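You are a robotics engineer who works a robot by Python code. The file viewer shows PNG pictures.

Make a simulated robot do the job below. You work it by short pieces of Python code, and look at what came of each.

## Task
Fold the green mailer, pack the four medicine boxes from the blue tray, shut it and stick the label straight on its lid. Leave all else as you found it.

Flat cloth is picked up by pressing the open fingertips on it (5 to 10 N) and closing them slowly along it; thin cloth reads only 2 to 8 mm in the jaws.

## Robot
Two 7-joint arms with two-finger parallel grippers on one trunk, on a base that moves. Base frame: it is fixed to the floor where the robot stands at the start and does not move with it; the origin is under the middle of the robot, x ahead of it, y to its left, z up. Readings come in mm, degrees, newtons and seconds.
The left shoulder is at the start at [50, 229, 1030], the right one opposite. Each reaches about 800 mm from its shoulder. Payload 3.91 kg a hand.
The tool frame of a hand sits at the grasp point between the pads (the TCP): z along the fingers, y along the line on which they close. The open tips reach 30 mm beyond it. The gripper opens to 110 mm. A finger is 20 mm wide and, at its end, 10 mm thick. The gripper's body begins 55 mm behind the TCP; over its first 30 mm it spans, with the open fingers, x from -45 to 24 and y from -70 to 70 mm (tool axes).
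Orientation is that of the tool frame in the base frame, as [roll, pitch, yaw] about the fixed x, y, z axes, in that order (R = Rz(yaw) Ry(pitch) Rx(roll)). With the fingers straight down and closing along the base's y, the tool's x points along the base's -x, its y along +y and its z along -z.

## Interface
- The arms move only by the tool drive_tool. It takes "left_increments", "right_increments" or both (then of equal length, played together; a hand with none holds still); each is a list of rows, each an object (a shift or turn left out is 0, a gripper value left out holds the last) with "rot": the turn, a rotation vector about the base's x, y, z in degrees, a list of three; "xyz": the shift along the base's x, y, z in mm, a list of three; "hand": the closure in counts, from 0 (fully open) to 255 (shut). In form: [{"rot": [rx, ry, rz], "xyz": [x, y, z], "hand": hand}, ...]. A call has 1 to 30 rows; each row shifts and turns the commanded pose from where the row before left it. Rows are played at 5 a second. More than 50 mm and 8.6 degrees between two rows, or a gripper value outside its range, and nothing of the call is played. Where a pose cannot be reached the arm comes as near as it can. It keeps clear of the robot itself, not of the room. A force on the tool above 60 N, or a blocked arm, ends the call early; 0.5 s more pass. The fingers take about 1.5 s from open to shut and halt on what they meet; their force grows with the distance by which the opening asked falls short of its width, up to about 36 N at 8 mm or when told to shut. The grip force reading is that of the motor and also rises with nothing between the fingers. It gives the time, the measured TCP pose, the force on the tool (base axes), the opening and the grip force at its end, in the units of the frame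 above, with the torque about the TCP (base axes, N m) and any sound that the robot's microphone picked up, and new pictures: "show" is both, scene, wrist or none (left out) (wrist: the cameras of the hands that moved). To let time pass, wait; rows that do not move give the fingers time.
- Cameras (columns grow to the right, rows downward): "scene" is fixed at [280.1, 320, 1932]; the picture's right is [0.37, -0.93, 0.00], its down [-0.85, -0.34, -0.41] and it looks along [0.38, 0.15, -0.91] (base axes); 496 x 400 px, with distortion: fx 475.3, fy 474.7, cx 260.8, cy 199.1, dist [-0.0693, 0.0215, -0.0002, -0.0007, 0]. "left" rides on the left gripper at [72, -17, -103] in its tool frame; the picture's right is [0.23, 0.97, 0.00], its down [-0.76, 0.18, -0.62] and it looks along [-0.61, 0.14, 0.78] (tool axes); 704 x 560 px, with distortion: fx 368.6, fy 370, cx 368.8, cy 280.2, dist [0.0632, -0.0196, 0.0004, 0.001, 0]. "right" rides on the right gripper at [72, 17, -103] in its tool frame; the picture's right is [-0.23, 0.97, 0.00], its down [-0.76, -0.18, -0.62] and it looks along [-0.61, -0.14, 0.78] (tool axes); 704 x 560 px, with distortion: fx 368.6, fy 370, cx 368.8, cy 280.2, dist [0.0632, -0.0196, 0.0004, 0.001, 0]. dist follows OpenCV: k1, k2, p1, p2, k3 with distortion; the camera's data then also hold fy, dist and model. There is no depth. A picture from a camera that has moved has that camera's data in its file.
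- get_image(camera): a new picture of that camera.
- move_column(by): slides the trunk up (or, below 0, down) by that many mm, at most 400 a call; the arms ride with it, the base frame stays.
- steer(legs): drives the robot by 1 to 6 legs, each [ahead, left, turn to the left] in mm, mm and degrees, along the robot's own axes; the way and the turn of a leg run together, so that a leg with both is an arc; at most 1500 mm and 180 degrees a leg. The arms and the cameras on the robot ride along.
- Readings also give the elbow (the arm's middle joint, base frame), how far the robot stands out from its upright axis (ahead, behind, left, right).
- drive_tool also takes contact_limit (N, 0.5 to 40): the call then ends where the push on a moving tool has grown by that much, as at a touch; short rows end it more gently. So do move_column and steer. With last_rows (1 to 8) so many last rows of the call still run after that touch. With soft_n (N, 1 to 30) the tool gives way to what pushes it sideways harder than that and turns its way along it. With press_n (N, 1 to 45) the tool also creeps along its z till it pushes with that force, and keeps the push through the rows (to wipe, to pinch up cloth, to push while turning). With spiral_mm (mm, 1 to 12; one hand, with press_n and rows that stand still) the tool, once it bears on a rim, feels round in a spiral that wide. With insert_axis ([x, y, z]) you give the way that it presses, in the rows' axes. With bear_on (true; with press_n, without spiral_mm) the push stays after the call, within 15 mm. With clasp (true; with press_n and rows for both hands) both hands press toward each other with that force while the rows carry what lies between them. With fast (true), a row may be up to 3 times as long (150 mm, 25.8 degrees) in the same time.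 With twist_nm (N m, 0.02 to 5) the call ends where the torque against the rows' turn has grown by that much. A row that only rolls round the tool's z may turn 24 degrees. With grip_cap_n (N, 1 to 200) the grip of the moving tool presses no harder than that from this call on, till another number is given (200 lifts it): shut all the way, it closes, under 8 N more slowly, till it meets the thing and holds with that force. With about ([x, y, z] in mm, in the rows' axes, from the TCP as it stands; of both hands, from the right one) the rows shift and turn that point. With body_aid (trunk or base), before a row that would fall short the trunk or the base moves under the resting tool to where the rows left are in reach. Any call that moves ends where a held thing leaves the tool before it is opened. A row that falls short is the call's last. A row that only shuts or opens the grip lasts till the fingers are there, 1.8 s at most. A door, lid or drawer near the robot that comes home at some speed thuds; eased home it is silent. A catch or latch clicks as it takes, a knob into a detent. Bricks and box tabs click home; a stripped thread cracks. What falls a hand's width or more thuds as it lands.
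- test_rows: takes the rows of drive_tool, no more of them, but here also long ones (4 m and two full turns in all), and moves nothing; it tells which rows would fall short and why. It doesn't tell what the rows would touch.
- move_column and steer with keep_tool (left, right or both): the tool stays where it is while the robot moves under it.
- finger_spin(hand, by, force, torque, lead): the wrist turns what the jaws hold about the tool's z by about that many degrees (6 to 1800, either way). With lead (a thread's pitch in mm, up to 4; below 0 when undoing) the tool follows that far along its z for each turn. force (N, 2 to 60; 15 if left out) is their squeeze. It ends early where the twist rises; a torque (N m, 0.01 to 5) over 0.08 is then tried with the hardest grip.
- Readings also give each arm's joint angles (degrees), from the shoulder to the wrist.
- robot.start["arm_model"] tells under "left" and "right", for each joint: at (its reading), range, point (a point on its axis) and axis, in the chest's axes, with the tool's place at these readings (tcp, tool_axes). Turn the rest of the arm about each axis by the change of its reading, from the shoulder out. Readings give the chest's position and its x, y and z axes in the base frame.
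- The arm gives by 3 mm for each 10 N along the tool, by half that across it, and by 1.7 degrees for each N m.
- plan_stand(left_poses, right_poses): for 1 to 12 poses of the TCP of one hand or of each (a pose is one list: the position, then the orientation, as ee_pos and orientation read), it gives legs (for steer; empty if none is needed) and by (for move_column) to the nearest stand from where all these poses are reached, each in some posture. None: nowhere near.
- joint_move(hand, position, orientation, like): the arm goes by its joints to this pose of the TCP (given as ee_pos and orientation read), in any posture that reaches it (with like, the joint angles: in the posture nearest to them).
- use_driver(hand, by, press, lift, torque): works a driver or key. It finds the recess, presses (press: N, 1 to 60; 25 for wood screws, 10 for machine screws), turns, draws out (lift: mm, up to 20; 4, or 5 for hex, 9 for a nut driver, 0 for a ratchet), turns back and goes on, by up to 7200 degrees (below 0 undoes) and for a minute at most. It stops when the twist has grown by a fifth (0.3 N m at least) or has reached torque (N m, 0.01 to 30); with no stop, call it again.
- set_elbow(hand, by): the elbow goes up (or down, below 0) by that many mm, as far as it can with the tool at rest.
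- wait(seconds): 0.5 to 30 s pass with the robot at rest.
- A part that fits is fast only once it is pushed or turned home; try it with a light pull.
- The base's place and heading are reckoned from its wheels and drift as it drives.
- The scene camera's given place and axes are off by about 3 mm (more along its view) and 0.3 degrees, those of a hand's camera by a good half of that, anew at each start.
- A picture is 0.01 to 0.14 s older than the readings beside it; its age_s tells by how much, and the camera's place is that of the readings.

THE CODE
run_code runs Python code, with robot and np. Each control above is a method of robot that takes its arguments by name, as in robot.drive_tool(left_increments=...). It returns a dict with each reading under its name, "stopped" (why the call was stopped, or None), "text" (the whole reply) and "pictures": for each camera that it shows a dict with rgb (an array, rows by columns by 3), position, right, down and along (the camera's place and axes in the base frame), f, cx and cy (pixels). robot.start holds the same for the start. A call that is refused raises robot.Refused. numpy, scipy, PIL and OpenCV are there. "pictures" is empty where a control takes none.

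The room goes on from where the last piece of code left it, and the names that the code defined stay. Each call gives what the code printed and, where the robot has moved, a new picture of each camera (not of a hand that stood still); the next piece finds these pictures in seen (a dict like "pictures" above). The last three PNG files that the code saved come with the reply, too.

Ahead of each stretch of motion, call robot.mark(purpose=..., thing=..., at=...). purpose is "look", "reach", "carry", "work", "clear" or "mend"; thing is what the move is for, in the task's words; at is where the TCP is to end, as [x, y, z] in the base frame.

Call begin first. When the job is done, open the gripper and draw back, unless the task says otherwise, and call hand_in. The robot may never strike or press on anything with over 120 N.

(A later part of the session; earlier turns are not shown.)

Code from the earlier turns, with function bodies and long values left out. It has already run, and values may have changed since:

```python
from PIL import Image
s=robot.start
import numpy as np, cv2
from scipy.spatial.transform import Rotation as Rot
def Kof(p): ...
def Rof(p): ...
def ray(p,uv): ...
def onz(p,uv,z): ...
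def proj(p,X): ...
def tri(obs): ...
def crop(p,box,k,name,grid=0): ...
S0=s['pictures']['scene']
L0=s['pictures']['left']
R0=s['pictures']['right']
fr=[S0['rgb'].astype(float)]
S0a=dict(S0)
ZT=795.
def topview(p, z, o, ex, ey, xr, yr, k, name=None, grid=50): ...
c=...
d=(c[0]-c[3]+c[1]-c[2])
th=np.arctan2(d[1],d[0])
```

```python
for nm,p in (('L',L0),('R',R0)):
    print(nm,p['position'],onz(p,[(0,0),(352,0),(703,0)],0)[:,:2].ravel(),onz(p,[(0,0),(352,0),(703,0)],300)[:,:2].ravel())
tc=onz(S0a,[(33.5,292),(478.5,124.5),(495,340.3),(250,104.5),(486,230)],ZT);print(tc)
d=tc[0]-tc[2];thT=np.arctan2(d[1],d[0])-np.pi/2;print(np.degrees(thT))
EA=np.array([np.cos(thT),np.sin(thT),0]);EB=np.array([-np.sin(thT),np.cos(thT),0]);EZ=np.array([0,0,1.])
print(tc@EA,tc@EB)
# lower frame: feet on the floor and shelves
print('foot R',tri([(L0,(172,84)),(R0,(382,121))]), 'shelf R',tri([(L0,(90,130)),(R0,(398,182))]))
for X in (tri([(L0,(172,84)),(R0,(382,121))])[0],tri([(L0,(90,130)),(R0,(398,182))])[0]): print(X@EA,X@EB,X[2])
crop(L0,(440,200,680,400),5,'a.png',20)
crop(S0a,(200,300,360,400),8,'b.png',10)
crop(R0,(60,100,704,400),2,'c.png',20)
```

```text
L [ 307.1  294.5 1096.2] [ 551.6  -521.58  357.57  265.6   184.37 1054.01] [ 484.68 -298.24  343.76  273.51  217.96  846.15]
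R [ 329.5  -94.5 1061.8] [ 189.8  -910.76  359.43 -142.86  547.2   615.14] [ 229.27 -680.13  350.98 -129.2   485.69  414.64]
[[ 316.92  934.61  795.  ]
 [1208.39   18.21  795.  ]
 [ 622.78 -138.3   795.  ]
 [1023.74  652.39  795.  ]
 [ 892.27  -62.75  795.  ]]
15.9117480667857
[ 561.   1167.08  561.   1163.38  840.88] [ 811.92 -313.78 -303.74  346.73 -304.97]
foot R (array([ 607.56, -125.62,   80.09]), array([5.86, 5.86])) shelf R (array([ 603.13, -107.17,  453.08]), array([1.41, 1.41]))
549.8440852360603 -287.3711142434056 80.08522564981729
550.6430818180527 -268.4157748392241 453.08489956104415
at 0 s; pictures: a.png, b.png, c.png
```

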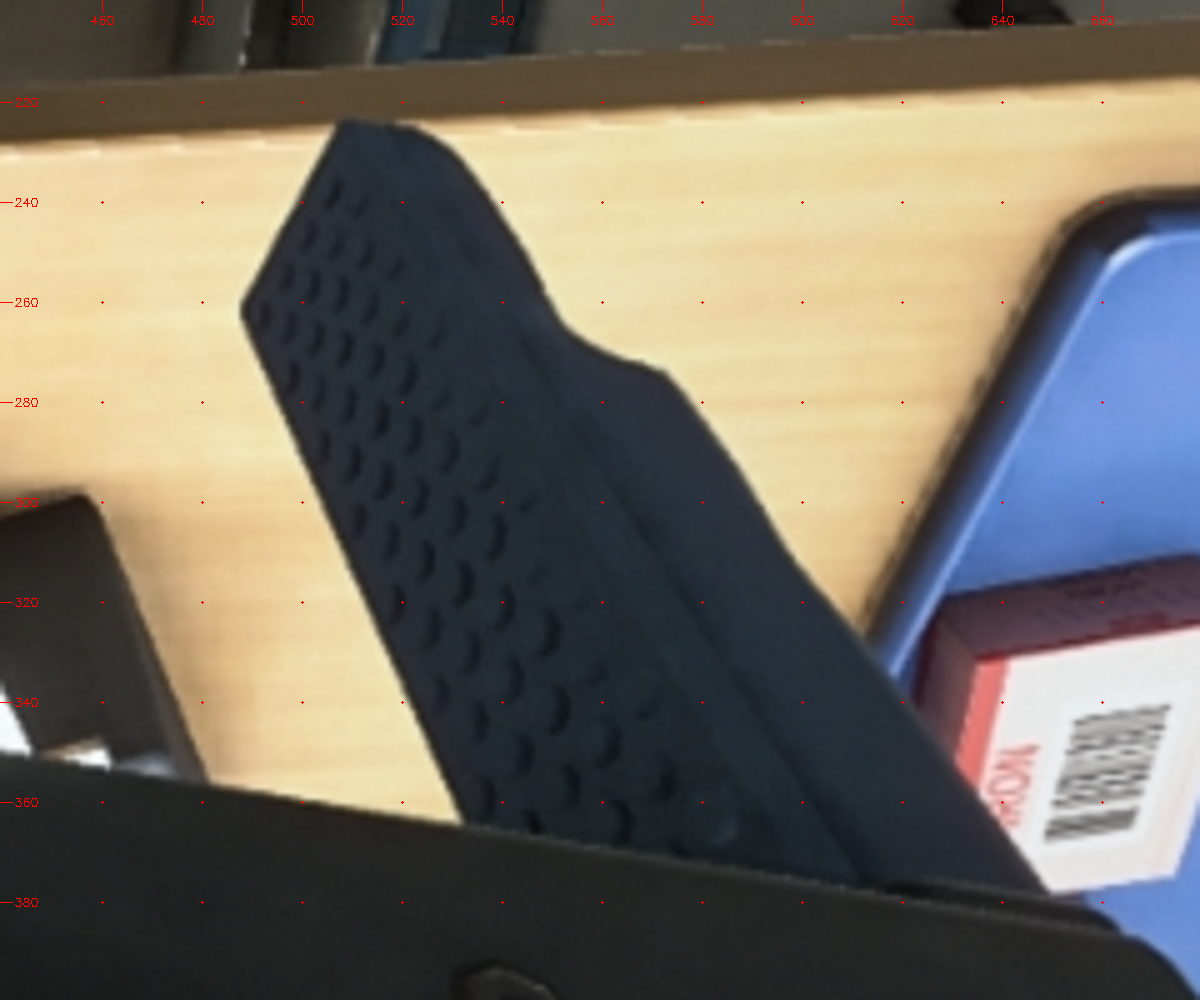

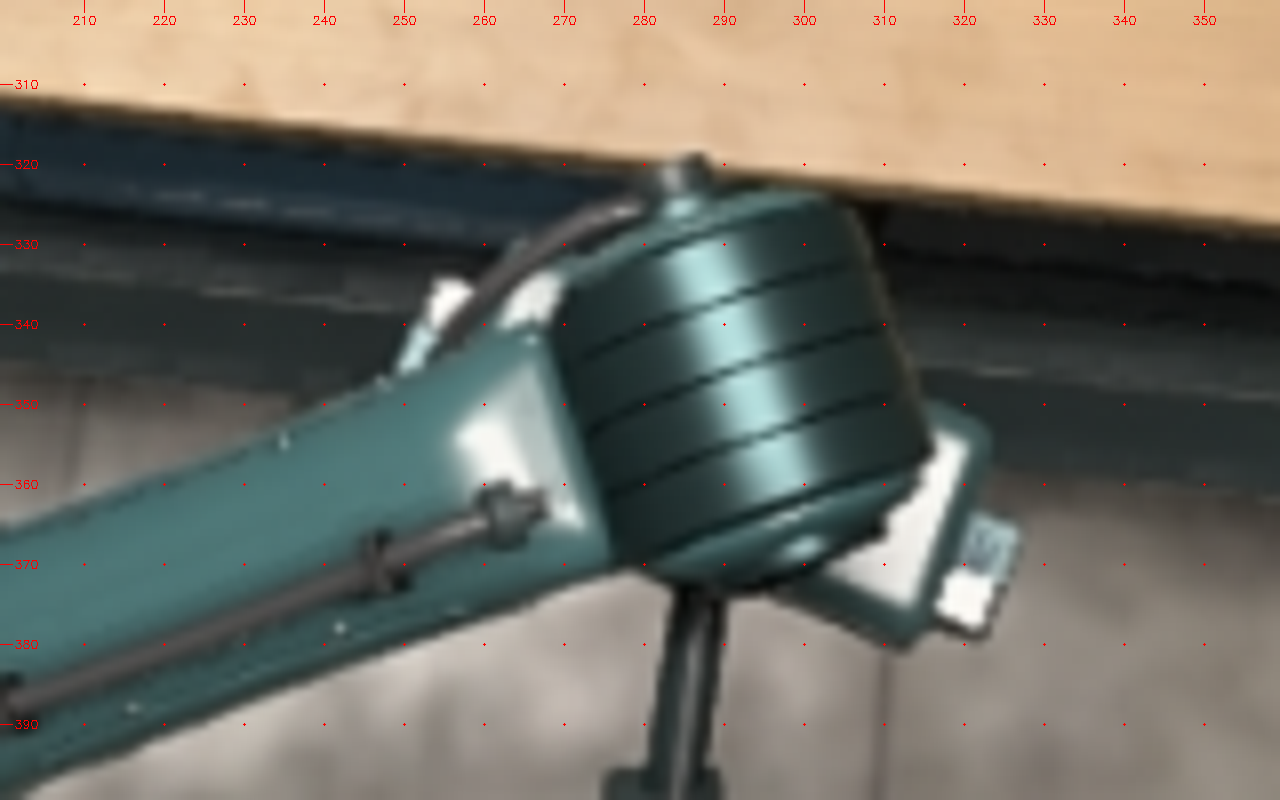

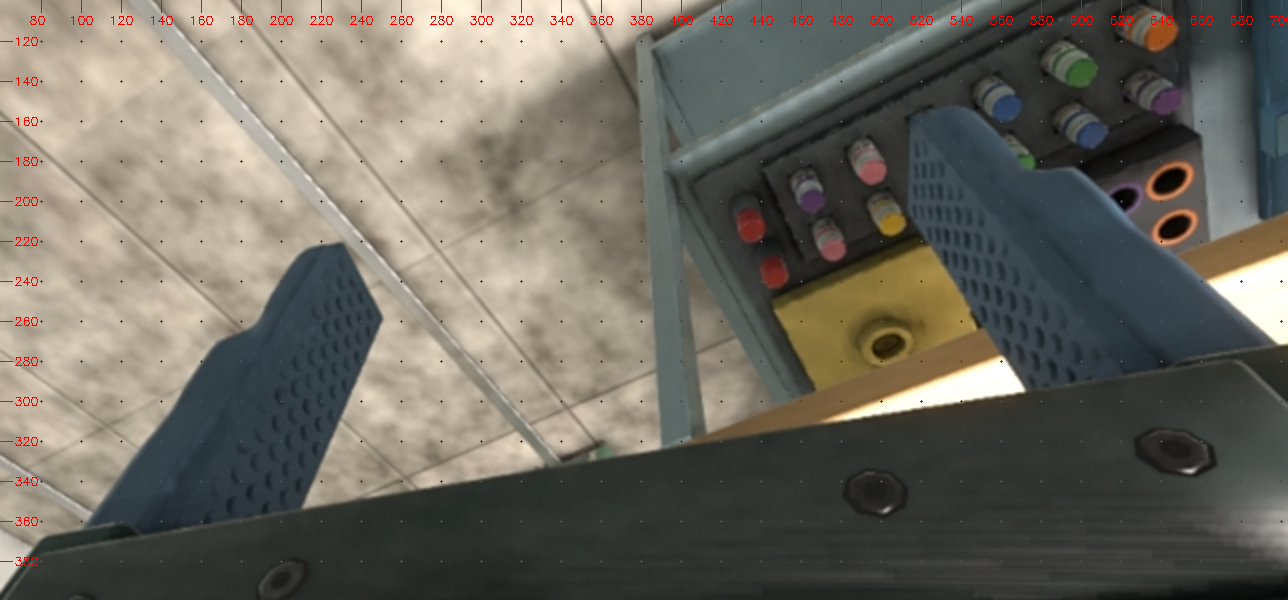

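```python
from scipy.optimize import least_squares
def Rrpy(o): return Rot.from_euler('xyz',o,degrees=True).as_matrix()
def onplane(p,uv,o,n):
    d=ray(p,uv); c=np.array(p['position'],float)
    r=c+d*(((np.array(o)-c)@n)/(d@n))[:,None]
    return r[0] if np.array(uv).ndim==1 else r
Rl=Rrpy(s['left_orientation']);pl=np.array(s['left_ee_pos'])
print('pad plane',(onplane(L0,[(507.5,224),(487.5,262),(532,364),(632,376)],pl+55*Rl[:,1],Rl[:,1])-pl)@Rl)
print('side plane',(onplane(L0,[(507.5,224),(521,225),(531,231),(552,265),(572,274),(597,312),(648,378)],pl+10*Rl[:,0],Rl[:,0])-pl)@Rl)
AM=s['arm_model']
def fk(h,q):
    m=AM[h];R=np.eye(3);t=np.zeros(3);pts=[]
    for i in range(7):
        a=np.array(m['axis'][i],float);a/=np.linalg.norm(a);p=np.array(m['point'][i],float)
        pts.append(R@p+t)
        ang=np.radians(q[i]-m['at'][i]);K=np.array([[0,-a[2],a[1]],[a[2],0,-a[0]],[-a[1],a[0],0]])
        Ri=np.eye(3)+np.sin(ang)*K+(1-np.cos(ang))*K@K
        t=R@(p-Ri@p)+t;R=R@Ri
    return R@np.array(m['tcp'])+t,R@np.array(m['tool_axes']).T,np.array(pts)
for h in ('left','right'):
    P,R,pts=fk(h,AM[h]['at']);print(h,P,np.linalg.norm(pts[3]-pts[1]),np.linalg.norm(pts[5]-pts[3]),np.linalg.norm(P-pts[5]))
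    P,R,pts=fk(h,[0,0,0,2,0,0,0]);print(P,R,pts,np.linalg.norm(pts[5]-pts[1]))
    for e in (2,10,20,30,60,90,120,144):
        P,R,pts=fk(h,[0,0,0,e,0,0,0]);print(e,round(np.linalg.norm(pts[5]-pts[1])),end='; ')
    print()
```

```text
pad plane [[  9.19  55.    29.33]
 [-10.12  55.    28.9 ]
 [-10.07  55.   -27.06]
 [ 17.25  55.   -51.45]]
side plane [[ 10.    54.05  27.59]
 [ 10.    60.49  29.24]
 [ 10.    63.57  25.67]
 [ 10.    62.92   2.37]
 [ 10.    68.96  -1.04]
 [ 10.    68.14 -20.27]
 [ 10.    69.36 -44.12]]
left [378.5 311.4 -38.1] 310.65917015275755 300.75380296847453 190.00002631578766
[  67.03  229.02 -800.51] [[-1.   -0.    0.03]
 [-0.    1.    0.  ]
 [-0.03  0.   -1.  ]] [[  50.    164.6     0.  ]
 [  50.    229.      0.  ]
 [  50.04  229.02  -92.97]
 [  69.99  228.97 -310.02]
 [  53.35  229.01 -406.78]
 [  60.44  229.07 -610.62]
 [  62.3   229.01 -665.59]] 610.7098948545882
2 611; 10 611; 20 608; 30 600; 60 548; 90 460; 120 340; 144 227; 
right [ 401.7 -110.9  -72. ] 310.6018190545574 300.67773446000285 190.00002631578766
[  67.09 -229.03 -800.37] [[-1.   -0.    0.03]
 [-0.    1.    0.  ]
 [-0.03  0.   -1.  ]] [[  50.   -164.6     0.  ]
 [  50.   -229.      0.  ]
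 [  50.02 -229.05  -92.99]
 [  70.06 -228.98 -309.96]
 [  53.41 -229.04 -406.62]
 [  60.51 -228.97 -610.48]
 [  62.41 -228.99 -665.45]] 610.5712718120692
2 611; 10 611; 20 608; 30 600; 60 548; 90 460; 120 340; 144 227;
at 0 s; pictures: none, as the robot has not moved
```

```python
def unit(v): v=np.array(v,float); return v/np.linalg.norm(v)
def Rz(d): return Rot.from_euler('z',d,degrees=True).as_matrix()
def Rax(a,d): return Rot.from_rotvec(unit(a)*np.radians(d)).as_matrix()
def Rzx(z,x):
    z=unit(z);x=np.array(x,float);x=unit(x-z*(x@z));return np.c_[x,np.cross(z,x),z]
class Fr:
    def __init__(s,o,yaw): s.o=np.array(o,float); s.yaw=yaw; s.R=Rz(yaw)
    def p(s,*a): return s.o+s.R@np.array(a[0] if len(a)==1 else a,float)
    def d(s,*a): return s.R@np.array(a[0] if len(a)==1 else a,float)
    def inv(s,P): return (np.array(P,float)-s.o)@s.R
    def pose(s,p,R): return s.p(p),s.R@R
TF=Fr((0,0,0),np.degrees(thT))
def ik(h,chest,P,R,q0,wq=0.02):
    rg=np.array(AM[h]['range']);Pc=chest.inv(P);Rc=chest.R.T@R
    mid=rg.mean(1);hw=(rg[:,1]-rg[:,0])/2
    def f(q):
        p,r,_=fk(h,q)
        return np.r_[(p-Pc),Rot.from_matrix(r@Rc.T).as_rotvec()*300,wq*(q-q0),3*((q-mid)/hw)**7]
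    r=least_squares(f,np.clip(q0,rg[:,0]+.1,rg[:,1]-.1),bounds=(rg[:,0],rg[:,1]),max_nfev=60)
    return r.x,np.linalg.norm(r.fun[:3]),np.linalg.norm(r.fun[3:6])/300*57.3
def track(h,chest,poses,q,n=4,verbose=True):
    q=np.array(q,float);p,R,_=fk(h,q);p=chest.p(p);R=chest.R@R
    for k,(P1,R1) in enumerate(poses):
        rv=Rot.from_matrix(R1@R.T).as_rotvec();w=0
        for i in range(1,n+1):
            q,e,er=ik(h,chest,p+(P1-p)*i/n,Rot.from_rotvec(rv*i/n).as_matrix()@R,q);w=max(w,e)
        p,R=P1,R1
        if verbose: print(k,q.round(0),'err %.1f %.1f worst %.1f'%(e,er,w),'elbow',fk(h,q)[2][3].round(0),'wrist',fk(h,q)[2][5].round(0))
    return q
B0=Fr((834.0,162.2,ZT),6.95)
print(TF.inv(B0.o))
B1=Fr(TF.p(690,-175,ZT),TF.yaw-25)
def tip(F,t,R): return F.pose(np.array(t,float)-30*R[:,2],R)
def rotabout(pose,o,ax,d):
    M=Rax(ax,d);return o+M@(pose[0]-o),M@pose[1]
Rs=Rzx((np.sin(np.radians(30)),np.cos(np.radians(30)),0),(1,0,0))
Rb=Rzx((-np.sin(np.radians(15)),np.cos(np.radians(15)),0),(1,0,0))
seq=[tip(B0,(20,-300,0),Rs),tip(B0,(40,-245,0),Rs),tip(B1,(40,-245,0),Rs),tip(B1,(150,-200,0),Rb),tip(B1,(128,-102,0),Rb)]
for d in (30,60,90,120,135): seq.append(rotabout(seq[4],B1.p(75,0,0),B1.d(0,-1,0),d))
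for br,zc in ((-110,1030),(-150,1030)):
    ch=Fr(TF.p(215,br,zc),TF.yaw);print(br,zc)
    track('right',ch,seq,AM['right']['at'])
```

```text
[846.51 -72.66 795.  ]
-110 1030
0 [  92.   52. -119.   63. -164.  -45. -172.] err 83.8 30.2 worst 83.8 elbow [ 257. -461.   -3.] wrist [ 534. -443. -119.]
1 [  92.   44. -119.   61. -164.  -39. -172.] err 78.5 29.2 worst 82.4 elbow [ 286. -431.   -3.] wrist [ 560. -383. -117.]
2 [ 128.   81. -147.  124. -164.    8. -172.] err 142.0 35.3 worst 142.0 elbow [ 108. -533.   24.] wrist [ 335. -363.  -77.]
3 [  70.   32. -100.    2. -164. -114. -172.] err 78.3 26.4 worst 121.3 elbow [ 304. -378.  -98.] wrist [ 538. -547. -184.]
4 [  72.   22. -105.    2. -164. -106. -172.] err 84.6 26.9 worst 84.6 elbow [ 328. -327.  -97.] wrist [ 590. -449. -181.]
5 [  85.   20. -119.    2. -164. -103. -172.] err 146.1 45.9 worst 146.1 elbow [ 346. -316.  -36.] wrist [ 626. -425.  -56.]
6 [  97.    8. -144.    2. -164.  -90. -172.] err 222.5 62.5 worst 222.5 elbow [ 358. -261.   22.] wrist [ 652. -310.   66.]
7 [ 103.    1. -147.    2. -164.  -87. -172.] err 295.7 78.9 worst 295.7 elbow [ 356. -225.   56.] wrist [ 646. -238.  133.]
8 [ 111.   -6. -147.    2. -164.  -89. -172.] err 374.6 97.2 worst 374.6 elbow [ 343. -185.   94.] wrist [ 620. -159.  208.]
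9 [ 116.  -12. -147.    2. -164.  -93. -172.] err 422.9 105.4 worst 422.9 elbow [ 328. -156.  119.] wrist [ 589. -101.  258.]
-150 1030
0 [  97.   51. -122.   74. -164.  -33. -172.] err 82.8 30.4 worst 82.8 elbow [ 258. -459.   14.] wrist [ 525. -390. -106.]
1 [  95.   42. -120.   70. -164.  -28. -172.] err 76.8 29.2 worst 81.3 elbow [ 291. -425.    9.] wrist [ 552. -333. -108.]
2 [ 132.   74. -147.  137. -164.   28. -172.] err 139.7 32.8 worst 139.7 elbow [ 131. -525.   50.] wrist [ 296. -293.  -48.]
3 [  70.   29. -101.    2. -164. -112. -172.] err 84.3 27.0 worst 124.7 elbow [ 313. -360.  -99.] wrist [ 558. -512. -186.]
4 [  72.   18. -107.    2. -164. -102. -172.] err 89.9 27.2 worst 89.9 elbow [ 335. -306.  -97.] wrist [ 606. -407. -181.]
5 [  85.   14. -123.    2. -164.  -98. -172.] err 150.2 45.3 worst 150.2 elbow [ 353. -290.  -35.] wrist [ 641. -372.  -52.]
6 [  96.    2. -147.    2. -164.  -85. -172.] err 226.0 60.1 worst 226.0 elbow [ 360. -230.   18.] wrist [ 657. -247.   60.]
7 [ 103.   -4. -147.    2. -164.  -84. -172.] err 296.1 76.4 worst 296.1 elbow [ 355. -198.   53.] wrist [ 645. -184.  128.]
8 [ 111.  -12. -147.    2. -164.  -87. -172.] err 375.1 94.1 worst 375.1 elbow [ 337. -156.   94.] wrist [ 609. -101.  209.]
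9 [ 118.  -18. -147.    2. -164.  -92. -172.] err 427.0 101.3 worst 427.0 elbow [ 315. -124.  123.] wrist [565. -36. 265.]
at 0 s; pictures: none, as the robot has not moved
```

```python
def wrap(a): return (np.array(a)+180)%360-180
def jrot(h,i,qi):
    m=AM[h];return Rax(m['axis'][i],qi-m['at'][i])
ZP={}
for h in ('left','right'):
    m=AM[h];R=np.eye(3);ax=[]
    for i in range(7):
        ax.append(R@unit(m['axis'][i]));R=R@jrot(h,i,0)
    ZP[h]=np.round(ax);print(h,ZP[h].tolist())
def RY(a): c,s_=np.cos(a),np.sin(a);return np.array([[c,0,s_],[0,1,0],[-s_,0,c]])
def RX(a): c,s_=np.cos(a),np.sin(a);return np.array([[1,0,0],[0,c,-s_],[0,s_,c]])
def RZ(a): c,s_=np.cos(a),np.sin(a);return np.array([[c,-s_,0],[s_,c,0],[0,0,1]])
RT0=np.diag([-1.,1,-1])
def sols(h,chest,P,R,step=10):
    sg=ZP[h].sum(1);rg=np.array(AM[h]['range'])
    S=np.array([50,229. if h=='left' else -229.,0]);Rc=chest.R.T@R;W=chest.inv(P)-190*Rc[:,2]-S
    U=np.array([20,0,-310.]);Fo=np.array([-20,0,-300.]);D=np.linalg.norm(W)
    es=np.radians(np.arange(8,144.01,.25));ds=np.sqrt((20-20*np.cos(es)+300*np.sin(es))**2+(310+20*np.sin(es)+300*np.cos(es))**2)
    if D>ds.max() or D<ds.min(): return []
    e=es[np.argmin(abs(ds-D))];w0=U+RY(-e)@Fo
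    A=Rzx(W,(0,0,-1.)); B=Rzx(w0,U);out=[]
    for sw in range(-180,180,step):
        M=A@RZ(np.radians(sw))@B.T
        a=Rot.from_matrix(M).as_euler('YXZ',degrees=True)
        Wm=(M@RY(-e)).T@Rc@RT0.T
        b=Rot.from_matrix(Wm).as_euler('ZYZ',degrees=True)
        for aa in (a,wrap([a[0]+180,180-a[1],a[2]+180])):
            for bb in (b,wrap([b[0]+180,-b[1],b[2]+180])):
                q=np.r_[aa,-np.degrees(e),bb]*sg
                mg=np.minimum(q-rg[:,0],rg[:,1]-q).min()
                if mg>0: out.append((sw,q,mg,M@U+S))
    return out
import warnings;warnings.filterwarnings('ignore')
ch=Fr(TF.p(215,-110,1030),TF.yaw)
o=sols('right',ch,*seq[4]);print(len(o))
if o: print(fk('right',o[0][1])[0],ch.inv(seq[4][0]))
def show(h,ch,seq,step=20):
    for k,ps in enumerate(seq):
        print(k,'wrist',ch.inv(ps[0]-190*ps[1][:,2]).round(0))
        for sw,q,mg,el in sols(h,ch,*ps,step=step):
            if abs(sw)<=100: print('    ',sw,q.round(0),round(mg),el.round(0))
show('right',ch,[seq[i] for i in (1,2,4,6,8)],30)
```

```text
left [[0.0, -1.0, 0.0], [1.0, 0.0, -0.0], [0.0, -0.0, 1.0], [0.0, -1.0, -0.0], [-0.0, -0.0, 1.0], [0.0, -1.0, -0.0], [-0.0, -0.0, 1.0]]
right [[0.0, -1.0, 0.0], [-1.0, 0.0, -0.0], [0.0, 0.0, -1.0], [-0.0, -1.0, -0.0], [-0.0, 0.0, -1.0], [0.0, -1.0, -0.0], [-0.0, 0.0, -1.0]]
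23
[ 542.82 -241.17 -234.92] [ 542.69 -241.08 -235.  ]
0 wrist [ 495. -382. -235.]
     -90 [ 55.  50. -77.  69.  14.  38. -37.] 67 [ 226. -455. -120.]
     -60 [ 35.  41. -37.  69. 149. -40. 170.] 2 [ 200. -424. -190.]
     -60 [ 35.  41. -37.  69. -31.  40. -10.] 64 [ 200. -424. -190.]
     -30 [ 27.  26.  -8.  69. -67.  53.   6.] 49 [ 194. -361. -241.]
     0 [  28.    9.   17.   69.   87.  -70. -171.] 1 [ 211. -284. -260.]
     0 [ 28.   9.  17.  69. -93.  70.   9.] 32 [ 211. -284. -260.]
     30 [  36.   -5.   41.   69. -117.   87.    5.] 18 [ 245. -214. -241.]
     60 [  50.  -15.   69.   69. -142.  100.   -6.] 8 [ 288. -168. -190.]
     90 [  67.  -17.   99.   69.    9. -107.  158.] 6 [ 328. -159. -120.]
1 wrist [ 227. -430. -235.]
     -90 [-44.  60.  12. 116.  10.  26. -50.] 22 [ -43. -499. -123.]
     -60 [-34.  36.  21. 116. -48.  35.  -1.] 28 [ -72. -415. -216.]
     -30 [ -21.   13.   33.  116.  104.  -58. -165.] 7 [ -44. -310. -285.]
     -30 [-21.  13.  33. 116. -76.  58.  15.] 28 [ -44. -310. -285.]
     0 [  -5.   -6.   48.  116.   88.  -84. -162.] 10 [  35. -212. -310.]
     0 [ -5.  -6.  48. 116. -92.  84.  18.] 17 [  35. -212. -310.]
     30 [  17.  -19.   70.  116.   72. -109. -166.] 4 [ 142. -146. -285.]
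     30 [  17.  -19.   70.  116. -108.  109.   14.] 4 [ 142. -146. -285.]
2 wrist [ 510. -428. -235.]
     -90 [ 55.  49. -75.  58.  -6.  73. -23.] 42 [ 233. -450. -120.]
     -60 [ 39.  41. -37.  58. 144. -78. 171.] 1 [ 215. -423. -179.]
     -60 [ 39.  41. -37.  58. -36.  78.  -9.] 37 [ 215. -423. -179.]
     -30 [ 33.  28.  -7.  58. -63.  89.   1.] 26 [ 215. -371. -222.]
     0 [ 34.  14.  19.  58. -89. 103.   4.] 12 [ 234. -309. -237.]
3 wrist [ 460. -405. -140.]
     -90 [ 60.  64. -74.  88. 161. -49. 116.] 3 [ 183. -500.  -72.]
     -90 [ 60.  64. -74.  88. -19.  49. -64.] 56 [ 183. -500.  -72.]
     -60 [ 30.  51. -27.  88. 127. -61. 137.] 35 [ 166. -465. -166.]
     -60 [ 30.  51. -27.  88. -53.  61. -43.] 54 [ 166. -465. -166.]
     -30 [ 24.  31.  -0.  88. 103. -80. 146.] 26 [ 175. -390. -235.]
     -30 [ 24.  31.  -0.  88. -77.  80. -34.] 35 [ 175. -390. -235.]
     0 [  28.   11.   20.   88.   81. -101.  147.] 14 [ 207. -296. -260.]
     0 [ 28.  11.  20.  88. -99. 101. -33.] 14 [ 207. -296. -260.]
4 wrist [ 360. -359. -140.]
     -90 [ 36.  75. -56. 114. 154. -19.  61.] 10 [ 118. -523.  -73.]
     -90 [  36.   75.  -56.  114.  -26.   19. -119.] 30 [ 118. -523.  -73.]
     -60 [  5.  53. -11. 114. 107. -39.  96.] 30 [  87. -475. -186.]
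     -60 [  5.  53. -11. 114. -73.  39. -84.] 30 [  87. -475. -186.]
     -30 [  4.  28.   7. 114.  89. -64. 100.] 30 [  89. -379. -269.]
     -30 [  4.  28.   7. 114. -91.  64. -80.] 30 [  89. -379. -269.]
     0 [ 11.   4.  22. 114.  74. -90.  96.] 25 [ 125. -260. -300.]
     0 [  11.    4.   22.  114. -106.   90.  -84.] 25 [ 125. -260. -300.]
     30 [  24.  -17.   41.  114.   56. -113.   85.] 2 [ 184. -152. -269.]
     30 [  24.  -17.   41.  114. -124.  113.  -95.] 2 [ 184. -152. -269.]
at 0 s; pictures: none, as the robot has not moved
```

```python
ST={}
def upd(r):
    for k,v in r.items():
        if k not in('pictures','text'): ST[k]=v
    return r
upd(s)
def pose(h): return np.array(ST[h+'_ee_pos'],float),Rrpy(ST[h+'_orientation'])
def chest():
    ax=np.array(ST['chest axes']);return Fr(ST['chest position'],ST['robot x, y, heading'][2])
def arcleg(x,y,hd):
    x0,y0,h0=ST['robot x, y, heading'];d=Rz(-h0)[:2,:2]@np.array([x-x0,y-y0]);t=np.radians(hd-h0)
    if abs(t)>1e-3: d=np.linalg.solve(np.array([[np.sin(t),np.cos(t)-1],[1-np.cos(t),np.sin(t)]])/t,d)
    return [float(d[0]),float(d[1]),float(hd-h0)]
g=TF.p(200,-120,0);leg=arcleg(g[0],g[1],TF.yaw);print(g,leg)
robot.mark(purpose='reach',thing='green mailer',at=(Fr(g,TF.yaw).p(401.6,-108,957.7)).round().tolist())
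r=upd(robot.steer(legs=[leg]));print(r['text'])
```

```text
[225.24 -60.57   0.  ] [215.46566959434972, -88.93061504840796, 15.8117480667857]
time_s: 2.0
left_ee_pos: [505.6, 340.2, 991.8]
left_orientation: [180.0, 0.0, -164.8]
left_wrist_force: [-0.2, -0.5, -0.3]
left_ft_torque: [0.0, -0.02, -0.02]
left_opening: 110.0
left_gripper_force: 0.0
left_joint angles: [94.8, 66.2, -66.0, 112.7, 103.8, -115.2, 50.0]
left_elbow: [274.6, 478.1, 1051.4]
right_ee_pos: [637.5, -60.9, 958.3]
right_orientation: [-180.0, 0.0, -164.8]
right_wrist_force: [-0.2, -0.7, 0.4]
right_ft_torque: [-0.01, 0.0, 0.04]
right_opening: 110.0
right_gripper_force: 0.1
right_joint angles: [94.7, 33.7, -73.5, 108.4, -79.9, 106.8, -103.2]
right_elbow: [627.2, -346.7, 1057.1]
trunk travel left (down, up): [-250.0, 253.0]
robot x, y, heading: [224.3, -58.4, 15.3]
stands out: [447.0, 295.0, 574.0, 449.0]
chest position: [221.2, -60.0, 1029.7]
chest axes: [[0.965, 0.2621, -0.0002], [-0.2621, 0.965, 0.0], [0.0002, 0.0, 1.0]]
at 2 s; pictures: scene, right, left
```

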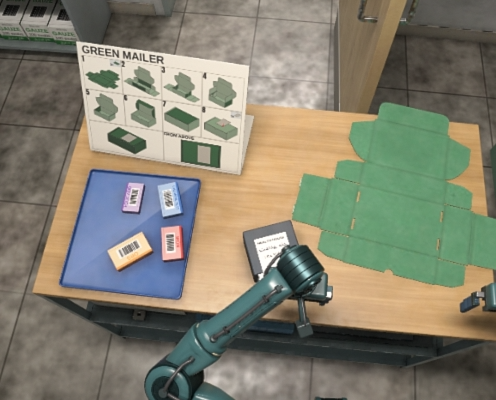

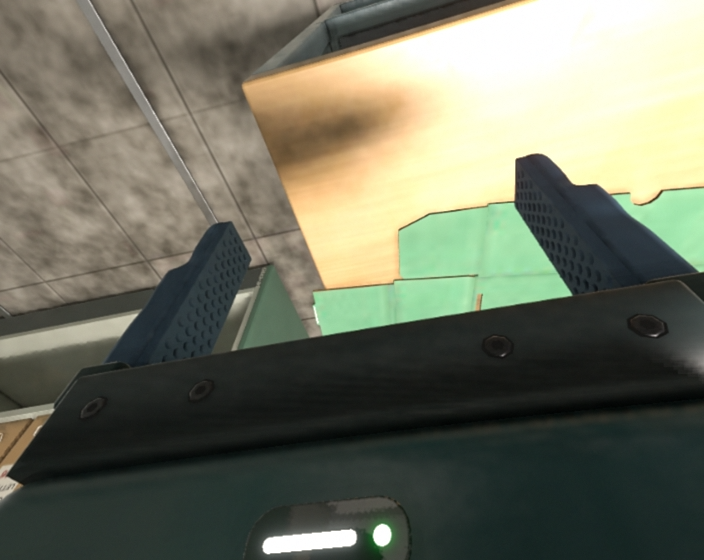

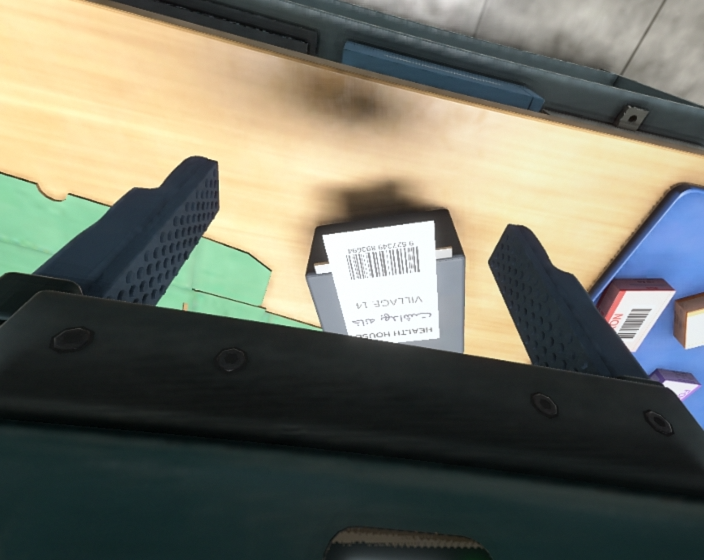

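```python
L1=seen['left'];R1=seen['right'];S1=seen['scene']
crop(R1,(230,60,530,350),4.5,'a.png',20)
crop(R1,(560,150,704,260),8,'b.png',10)
crop(L1,(0,150,480,350),3,'c.png',20)
```

```text
at 2 s; pictures: a.png, b.png, c.png
```

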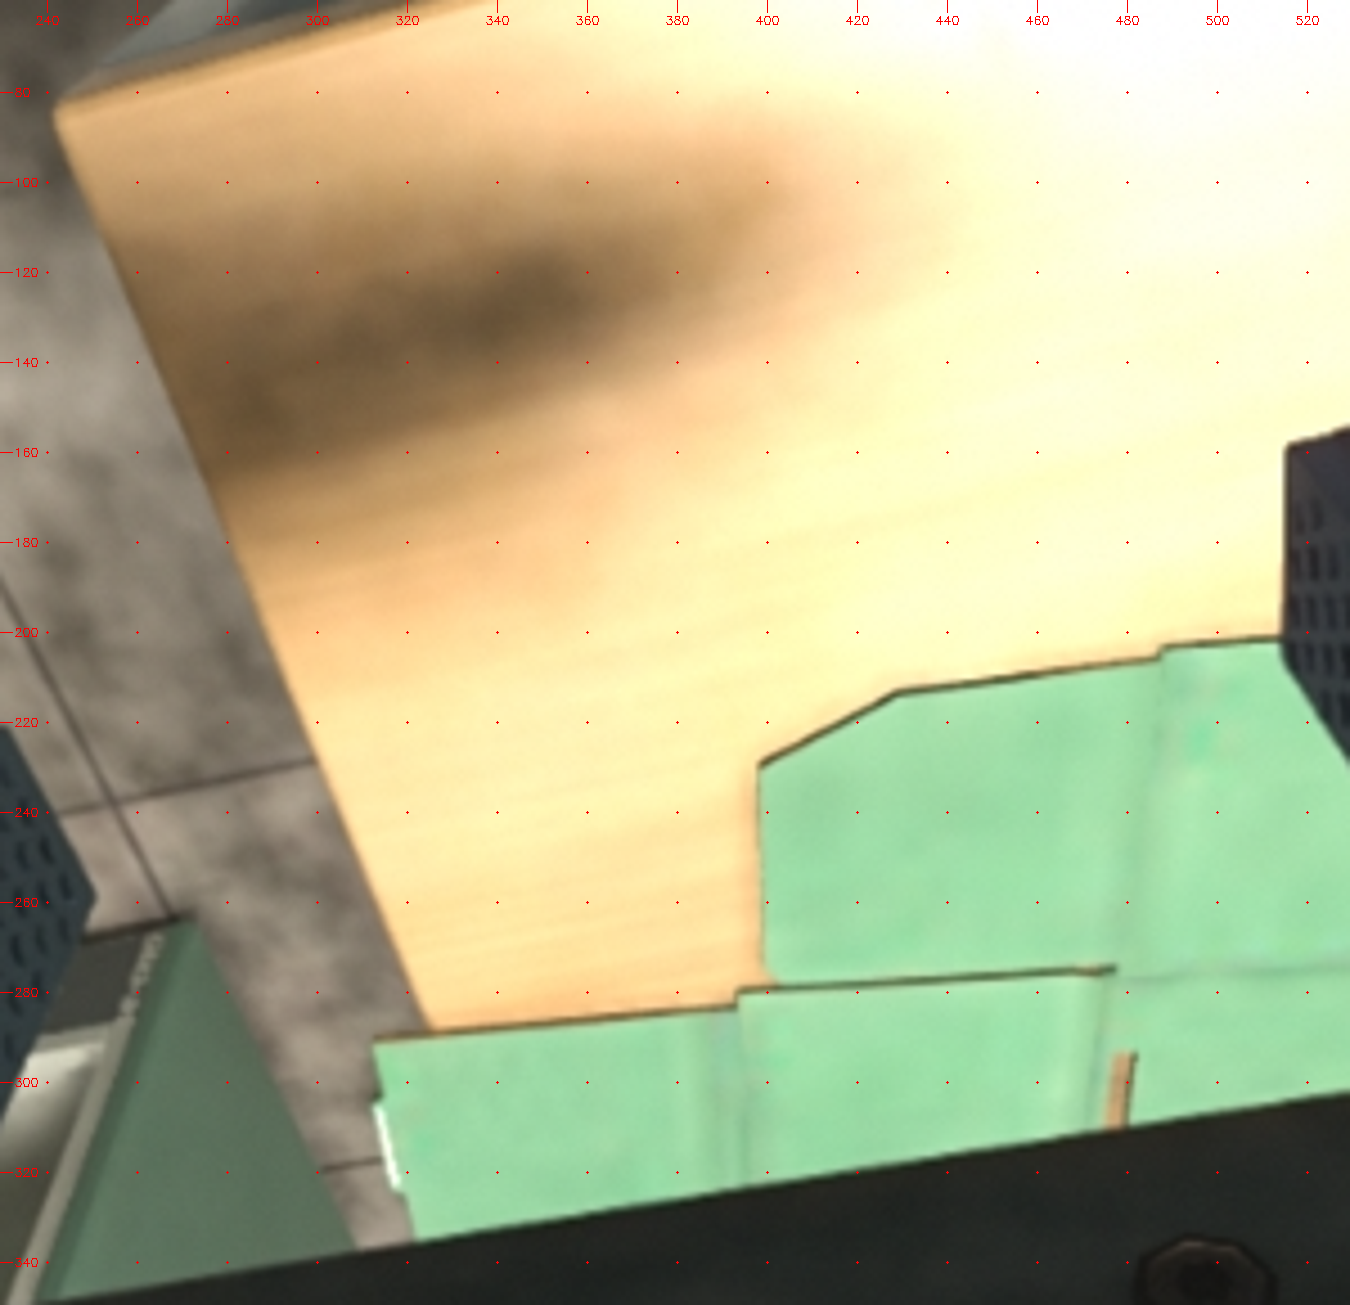

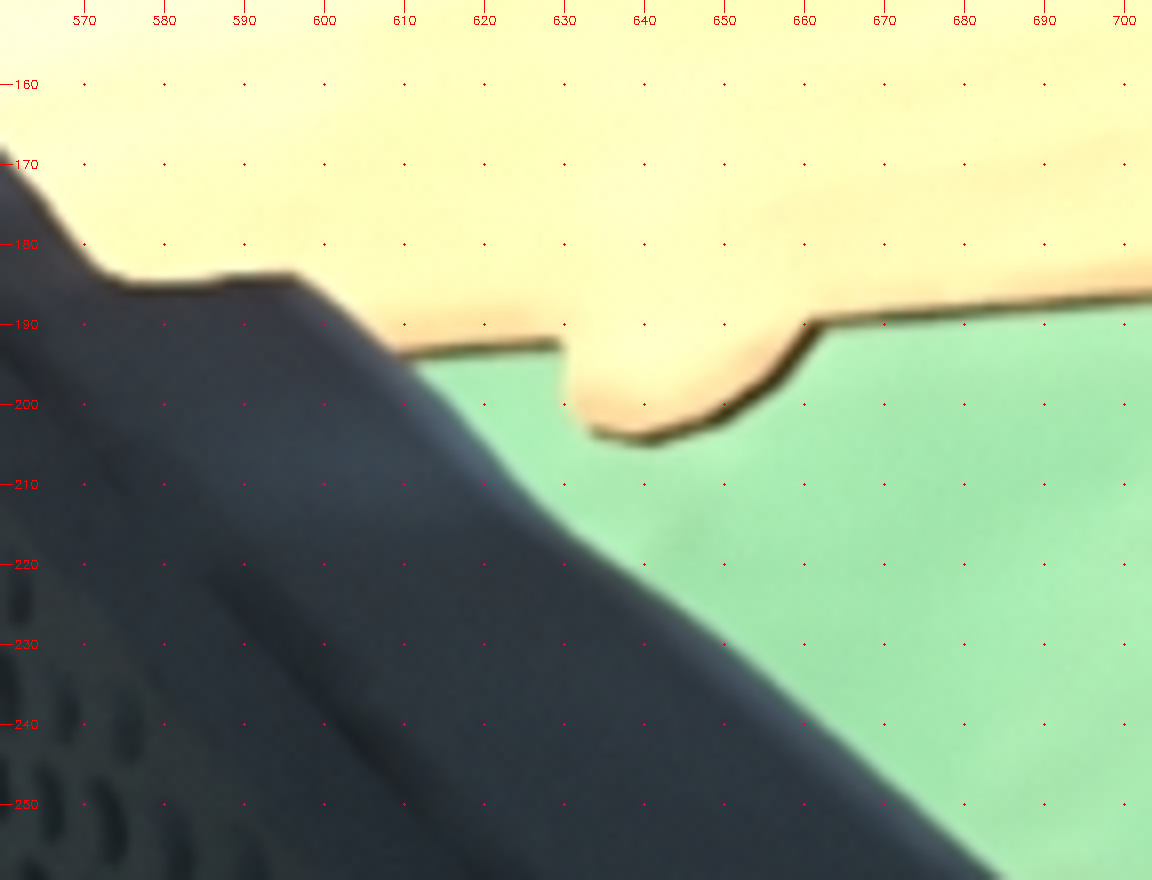

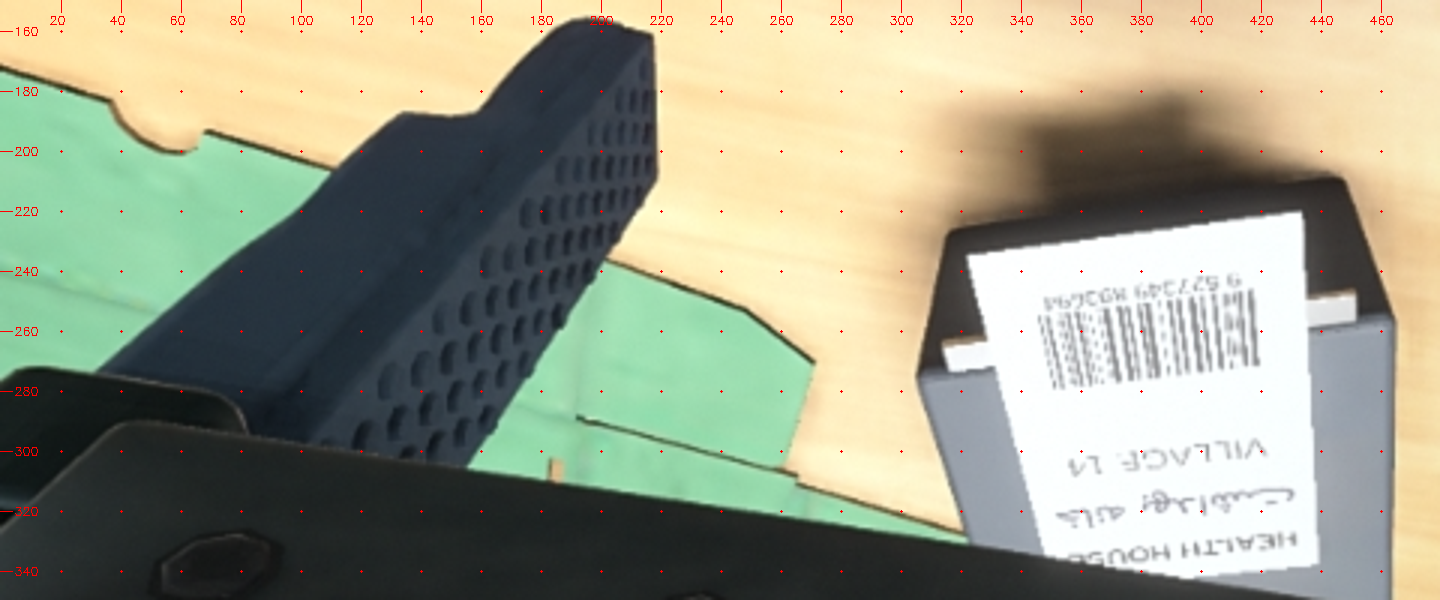

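```python
n1=tri([(R1,(629.7,193.2)),(L1,(35.5,183.7))]);n2=tri([(R1,(662.5,190.2)),(L1,(67.3,193.8))]);print(n1,n2)
for z in (793,797,801):
    pr=onz(R1,[(312.5,291),(393.5,283.5),(393.5,280),(477,275.7),(398,230),(429,214),(487.5,203.6),(629.7,193.2),(662.5,190.2),(482,293.5),(477,293.5)],z)
    pl_=onz(L1,[(35.5,183.7),(67.3,193.8),(271,270.5),(248,253.5),(265.5,308.3),(191.5,289.3),(183,302.5)],z)
    print(z);print(np.array([B0.inv(x)[:2] for x in pr]).T);print(np.array([B0.inv(x)[:2] for x in pl_]).T)
    print(' table',np.array([TF.inv(x)[:2] for x in onz(R1,[(241.5,84),(326,288),(337,60),(281,180)],z-2)]).T)
# finger tip corners for camera check
for h,p,uv in (('left',L1,[(507.5,224),(487.5,262),(217.5,161),(218.5,208.5)]),('right',R1,[(515,158.5),(514.5,205),(231,221),(250.5,258.5)])):
    P,R=pose(h);print(h,proj(p,[P+R@np.array(x) for x in ((10,55,30),(-10,55,30),(10,-55,30),(-10,-55,30))]).round(1).tolist(),uv)
```

```text
(array([681.63, 131.2 , 806.59]), array([1.56, 1.56])) (array([679.05, 153.15, 806.64]), array([1.81, 1.81]))
793
[[ -73.11  -75.75  -79.93  -78.51 -133.03 -145.77 -150.83 -149.42 -149.59  -56.49  -56.88]
 [-264.53 -187.2  -187.02 -110.57 -181.01 -155.42 -109.54   -3.62   19.47 -103.82 -108.52]]
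[[-142.72 -142.26 -123.92 -136.46  -69.71  -68.88  -46.25]
 [ -22.23    0.88  179.84  154.44  185.31  107.52  100.79]]
 table [[ 556.99  734.17  558.63  623.5 ]
 [-309.61 -309.65 -245.23 -309.94]]
797
[[ -76.4   -79.    -83.12  -81.72 -135.43 -147.98 -152.97 -151.58 -151.75  -60.03  -60.41]
 [-263.46 -187.27 -187.1  -111.79 -181.18 -155.97 -110.77   -6.42   16.33 -105.13 -109.76]]
[[-145.77 -145.31 -127.21 -139.58  -73.72  -72.9   -50.56]
 [ -19.44    3.37  179.97  154.91  185.37  108.61  101.97]]
 table [[ 556.52  731.1   558.14  622.06]
 [-308.23 -308.28 -244.8  -308.56]]
801
[[ -79.69  -82.25  -86.31  -84.94 -137.83 -150.19 -155.1  -153.74 -153.9   -63.56  -63.94]
 [-262.38 -187.34 -187.17 -113.   -181.34 -156.51 -112.     -9.22   13.18 -106.45 -111.  ]]
[[-148.81 -148.36 -130.5  -142.71  -77.72  -76.91  -54.88]
 [ -16.64    5.86  180.1   155.38  185.43  109.69  103.14]]
 table [[ 556.06  728.02  557.66  620.61]
 [-306.86 -306.9  -244.38 -307.18]]
left [[504.0, 222.1], [483.4, 261.0], [228.2, 161.9], [228.7, 210.0]] [(507.5, 224), (487.5, 262), (217.5, 161), (218.5, 208.5)]
right [[511.1, 159.9], [510.4, 208.6], [233.1, 220.8], [253.8, 260.0]] [(515, 158.5), (514.5, 205), (231, 221), (250.5, 258.5)]
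at 2 s; pictures: none, as the robot has not moved
```

```python
print('cab foot',TF.inv(onz(R1,(272,263),0)),TF.inv(onz(R1,(250,268),0)),TF.inv(onz(R1,(0,320),0)),TF.inv(onz(R0,(358,322),0)))
for z in (300,500,700,800): print(z,TF.inv(onz(R1,(236,348),z)),TF.inv(onz(S0,(490,150),z)))
crop(R1,(0,240,340,500),4,'a.png',20)
crop(S0a,(300,190,496,300),7,'b.png',10)
```

```text
cab foot [1187.88 -731.09    0.  ] [1189.83 -815.38    0.  ] [ 1194.39 -1843.93     0.  ] [1196.73 -736.79    0.  ]
300 [1272.39 -817.57  300.  ] [1401.61 -587.    300.  ]
500 [1076.43 -659.84  500.  ] [1273.6  -486.76  500.  ]
700 [ 880.47 -502.1   700.  ] [1145.6  -386.52  700.  ]
800 [ 782.49 -423.23  800.  ] [1081.6 -336.4  800. ]
at 2 s; pictures: a.png, b.png
```

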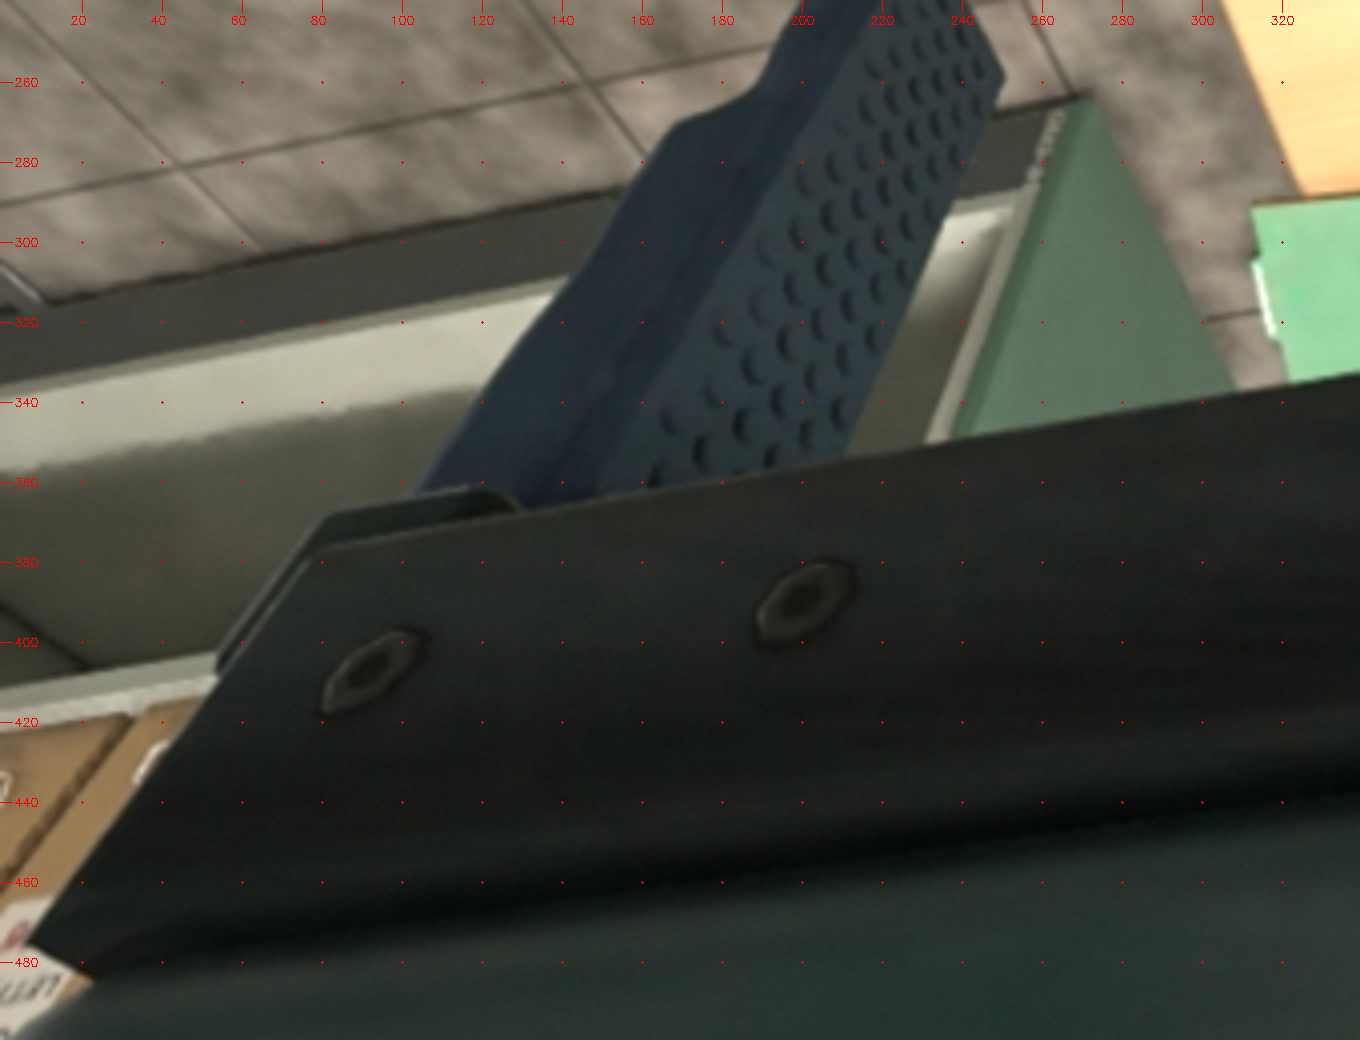

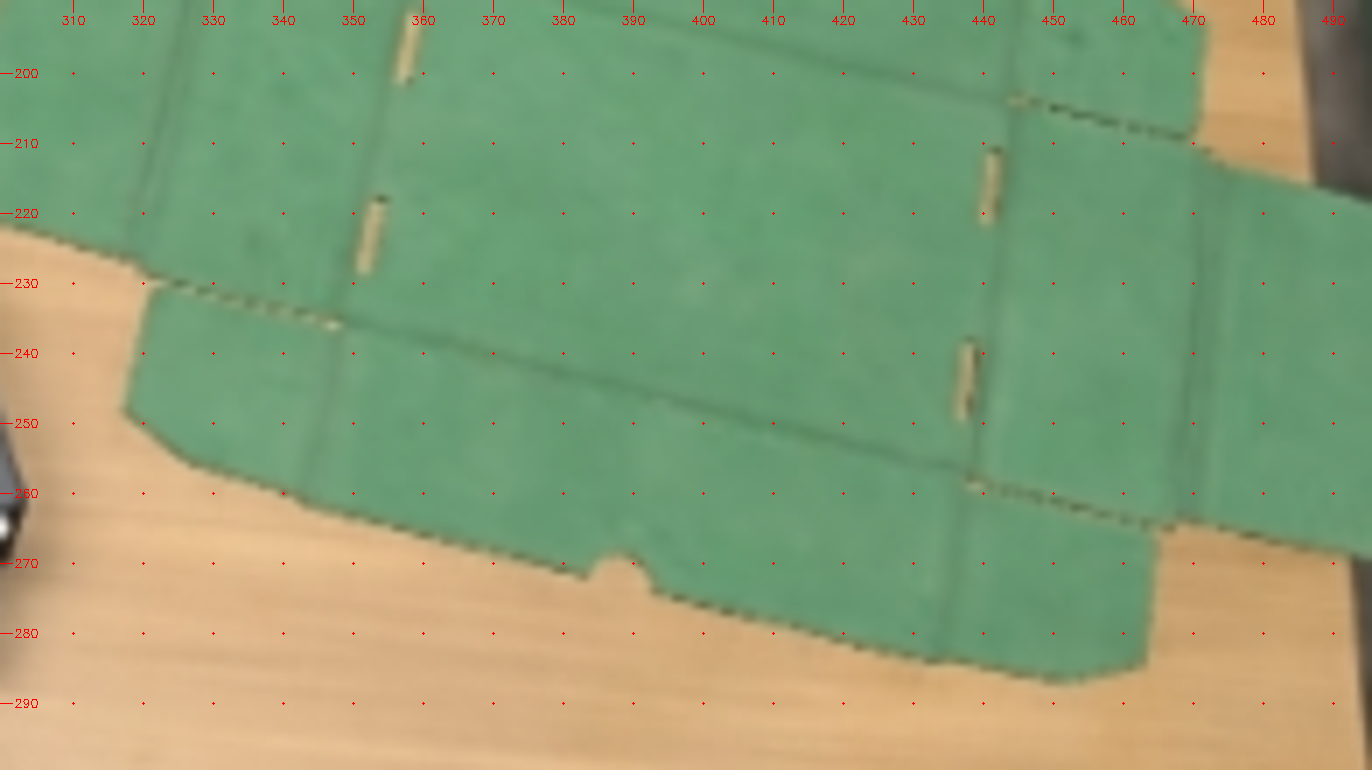

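```python
crop(L1,(580,260,704,410),8,'a.png',10)
def camfix(p,e,pl=None):
    R=Rof(p);q=dict(p)
    pos=np.array(p['position'])+np.array(e[:3])@R
    R2=Rot.from_rotvec(np.radians(e[3:6])).as_matrix()@R
    if pl is not None:
        M=Rz(pl[2]);c=np.array([225,-60,0.]);pos=c+M@(pos-c)+np.array([pl[0],pl[1],0]);R2=R2@M.T
    q['position']=pos;q['right'],q['down'],q['along']=R2
    return q
PICS={'S':(S0,'s',1),'L0':(L0,'l',1),'R0':(R0,'r',1),'L1':(L1,'l',0),'R1':(R1,'r',0)}
PTS=[('b',{'R1':(629.7,193.2),'L1':(35.5,183.7),'S':(392.7,273.6)}),
('b',{'R1':(662.5,190.2),'L1':(67.3,193.8),'S':(383.5,271.7)}),
('b',{'R1':(398,230),'S':(463.3,284)}),('b',{'L1':(271,270.5),'S':(317.3,248)}),
('b',{'R1':(479.5,293.5),'S':(436.8,250)}),('b',{'L1':(184.8,302.5),'S':(351.7,229.2)}),
('f',{'L1':(433.3,220),'L0':(439.3,335),'S':(266.5,286)}),('f',{'L1':(322,234.5),'S':(299.3,276.8)}),
('t',{'L1':(447,208.5),'L0':(457,298),'S':(253.5,282)}),('t',{'L1':(315.5,227),'L0':(356,330),'S':(300.5,269.5)}),
('f',{'S':(162.3,259.5),'L0':(692,322.5)}),('f',{'S':(182.8,258),'L0':(635,331.5)}),('f',{'S':(160.3,227),'L0':(675,374.5)}),
('0',{'R1':(272,263),'R0':(358,322)})]
FT={'L1':('left',[(507.5,224),(487.5,262),(217.5,161),(218.5,208.5)]),'R1':('right',[(515,158.5),(514.5,205),(231,221),(250.5,258.5)])}
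FTP={'L1':pose('left'),'R1':pose('right')}
def BA(PTS,zprior=None):
    X0=np.array([tri([(PICS[k][0],uv) for k,uv in o.items()])[0] for t,o in PTS])
    def un(x): return {'s':x[:6],'l':x[6:12],'r':x[12:18]},x[18:21],x[21],x[22:25],x[25:].reshape(-1,3)
    def f(x):
        E,pl,zb,fg,X=un(x);C={k:camfix(p,E[c],pl if old else None) for k,(p,c,old) in PICS.items()}
        r=[E['s']/[3,3,6,.3,.3,.3],E['l']/[1.7,1.7,3.5,.17,.17,.17],E['r']/[1.7,1.7,3.5,.17,.17,.17],pl/[4,4,.5],fg/[1,1,1]]
        if zprior: r.append([(zb-zprior[0])/zprior[1]])
        for (t,o),Xi in zip(PTS,X):
            for k,uv in o.items(): r.append((proj(C[k],Xi)-uv)/(0.6 if k=='S' else 1.0))
            if t=='b': r.append([(Xi[2]-zb)/.2])
            if t=='t': r.append([(Xi[2]-zb+2)/1.])
            if t=='0': r.append([Xi[2]/3.])
        for k,(h,uv) in FT.items():
            P,R=FTP[k];a,b,c=10+fg[0],55+fg[1],30+fg[2]
            r.append((proj(C[k],[P+R@np.array(v) for v in ((a,b,c),(-a,b,c),(a,-b,c),(-a,-b,c))])-uv).ravel()/1.2)
        return np.concatenate(r)
    o=least_squares(f,np.r_[np.zeros(21),800,0,0,0,X0.ravel()])
    sd=np.sqrt(np.diag(np.linalg.inv(o.jac.T@o.jac)))
    E,pl,zb,fg,X=un(o.x);print('cost',o.cost,E,'pl',pl,'zb',zb,sd[21],'fg',fg);return E,pl,zb,X
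CE,CPL,zb,X=BA(PTS)
print(X)
```

```text
cost 12.31380007715781 {'s': array([-0.2 ,  1.22,  3.87,  0.23,  0.16, -0.12]), 'l': array([ 0.84, -0.41,  4.39, -0.12, -0.03, -0.19]), 'r': array([-0.02,  0.69,  0.51,  0.03,  0.04, -0.05])} pl [ 2.89 -1.89 -0.38] zb 802.8820236011954 2.067915310276056 fg [-0.52  1.02 -0.38]
[[ 683.24  133.25  802.87]
 [ 680.49  155.34  802.89]
 [ 719.56  -34.99  802.88]
 [ 678.84  326.43  802.88]
 [ 783.21   45.51  802.89]
 [ 759.06  261.85  802.89]
 [ 528.62  403.35  874.63]
 [ 574.48  342.3   874.04]
 [ 543.38  440.38  800.79]
 [ 613.82  346.2   800.93]
 [ 507.28  666.29  821.82]
 [ 529.87  620.89  822.49]
 [ 581.86  708.04  821.69]
 [1348.34 -383.77    0.22]]
at 2 s; pictures: a.png
```

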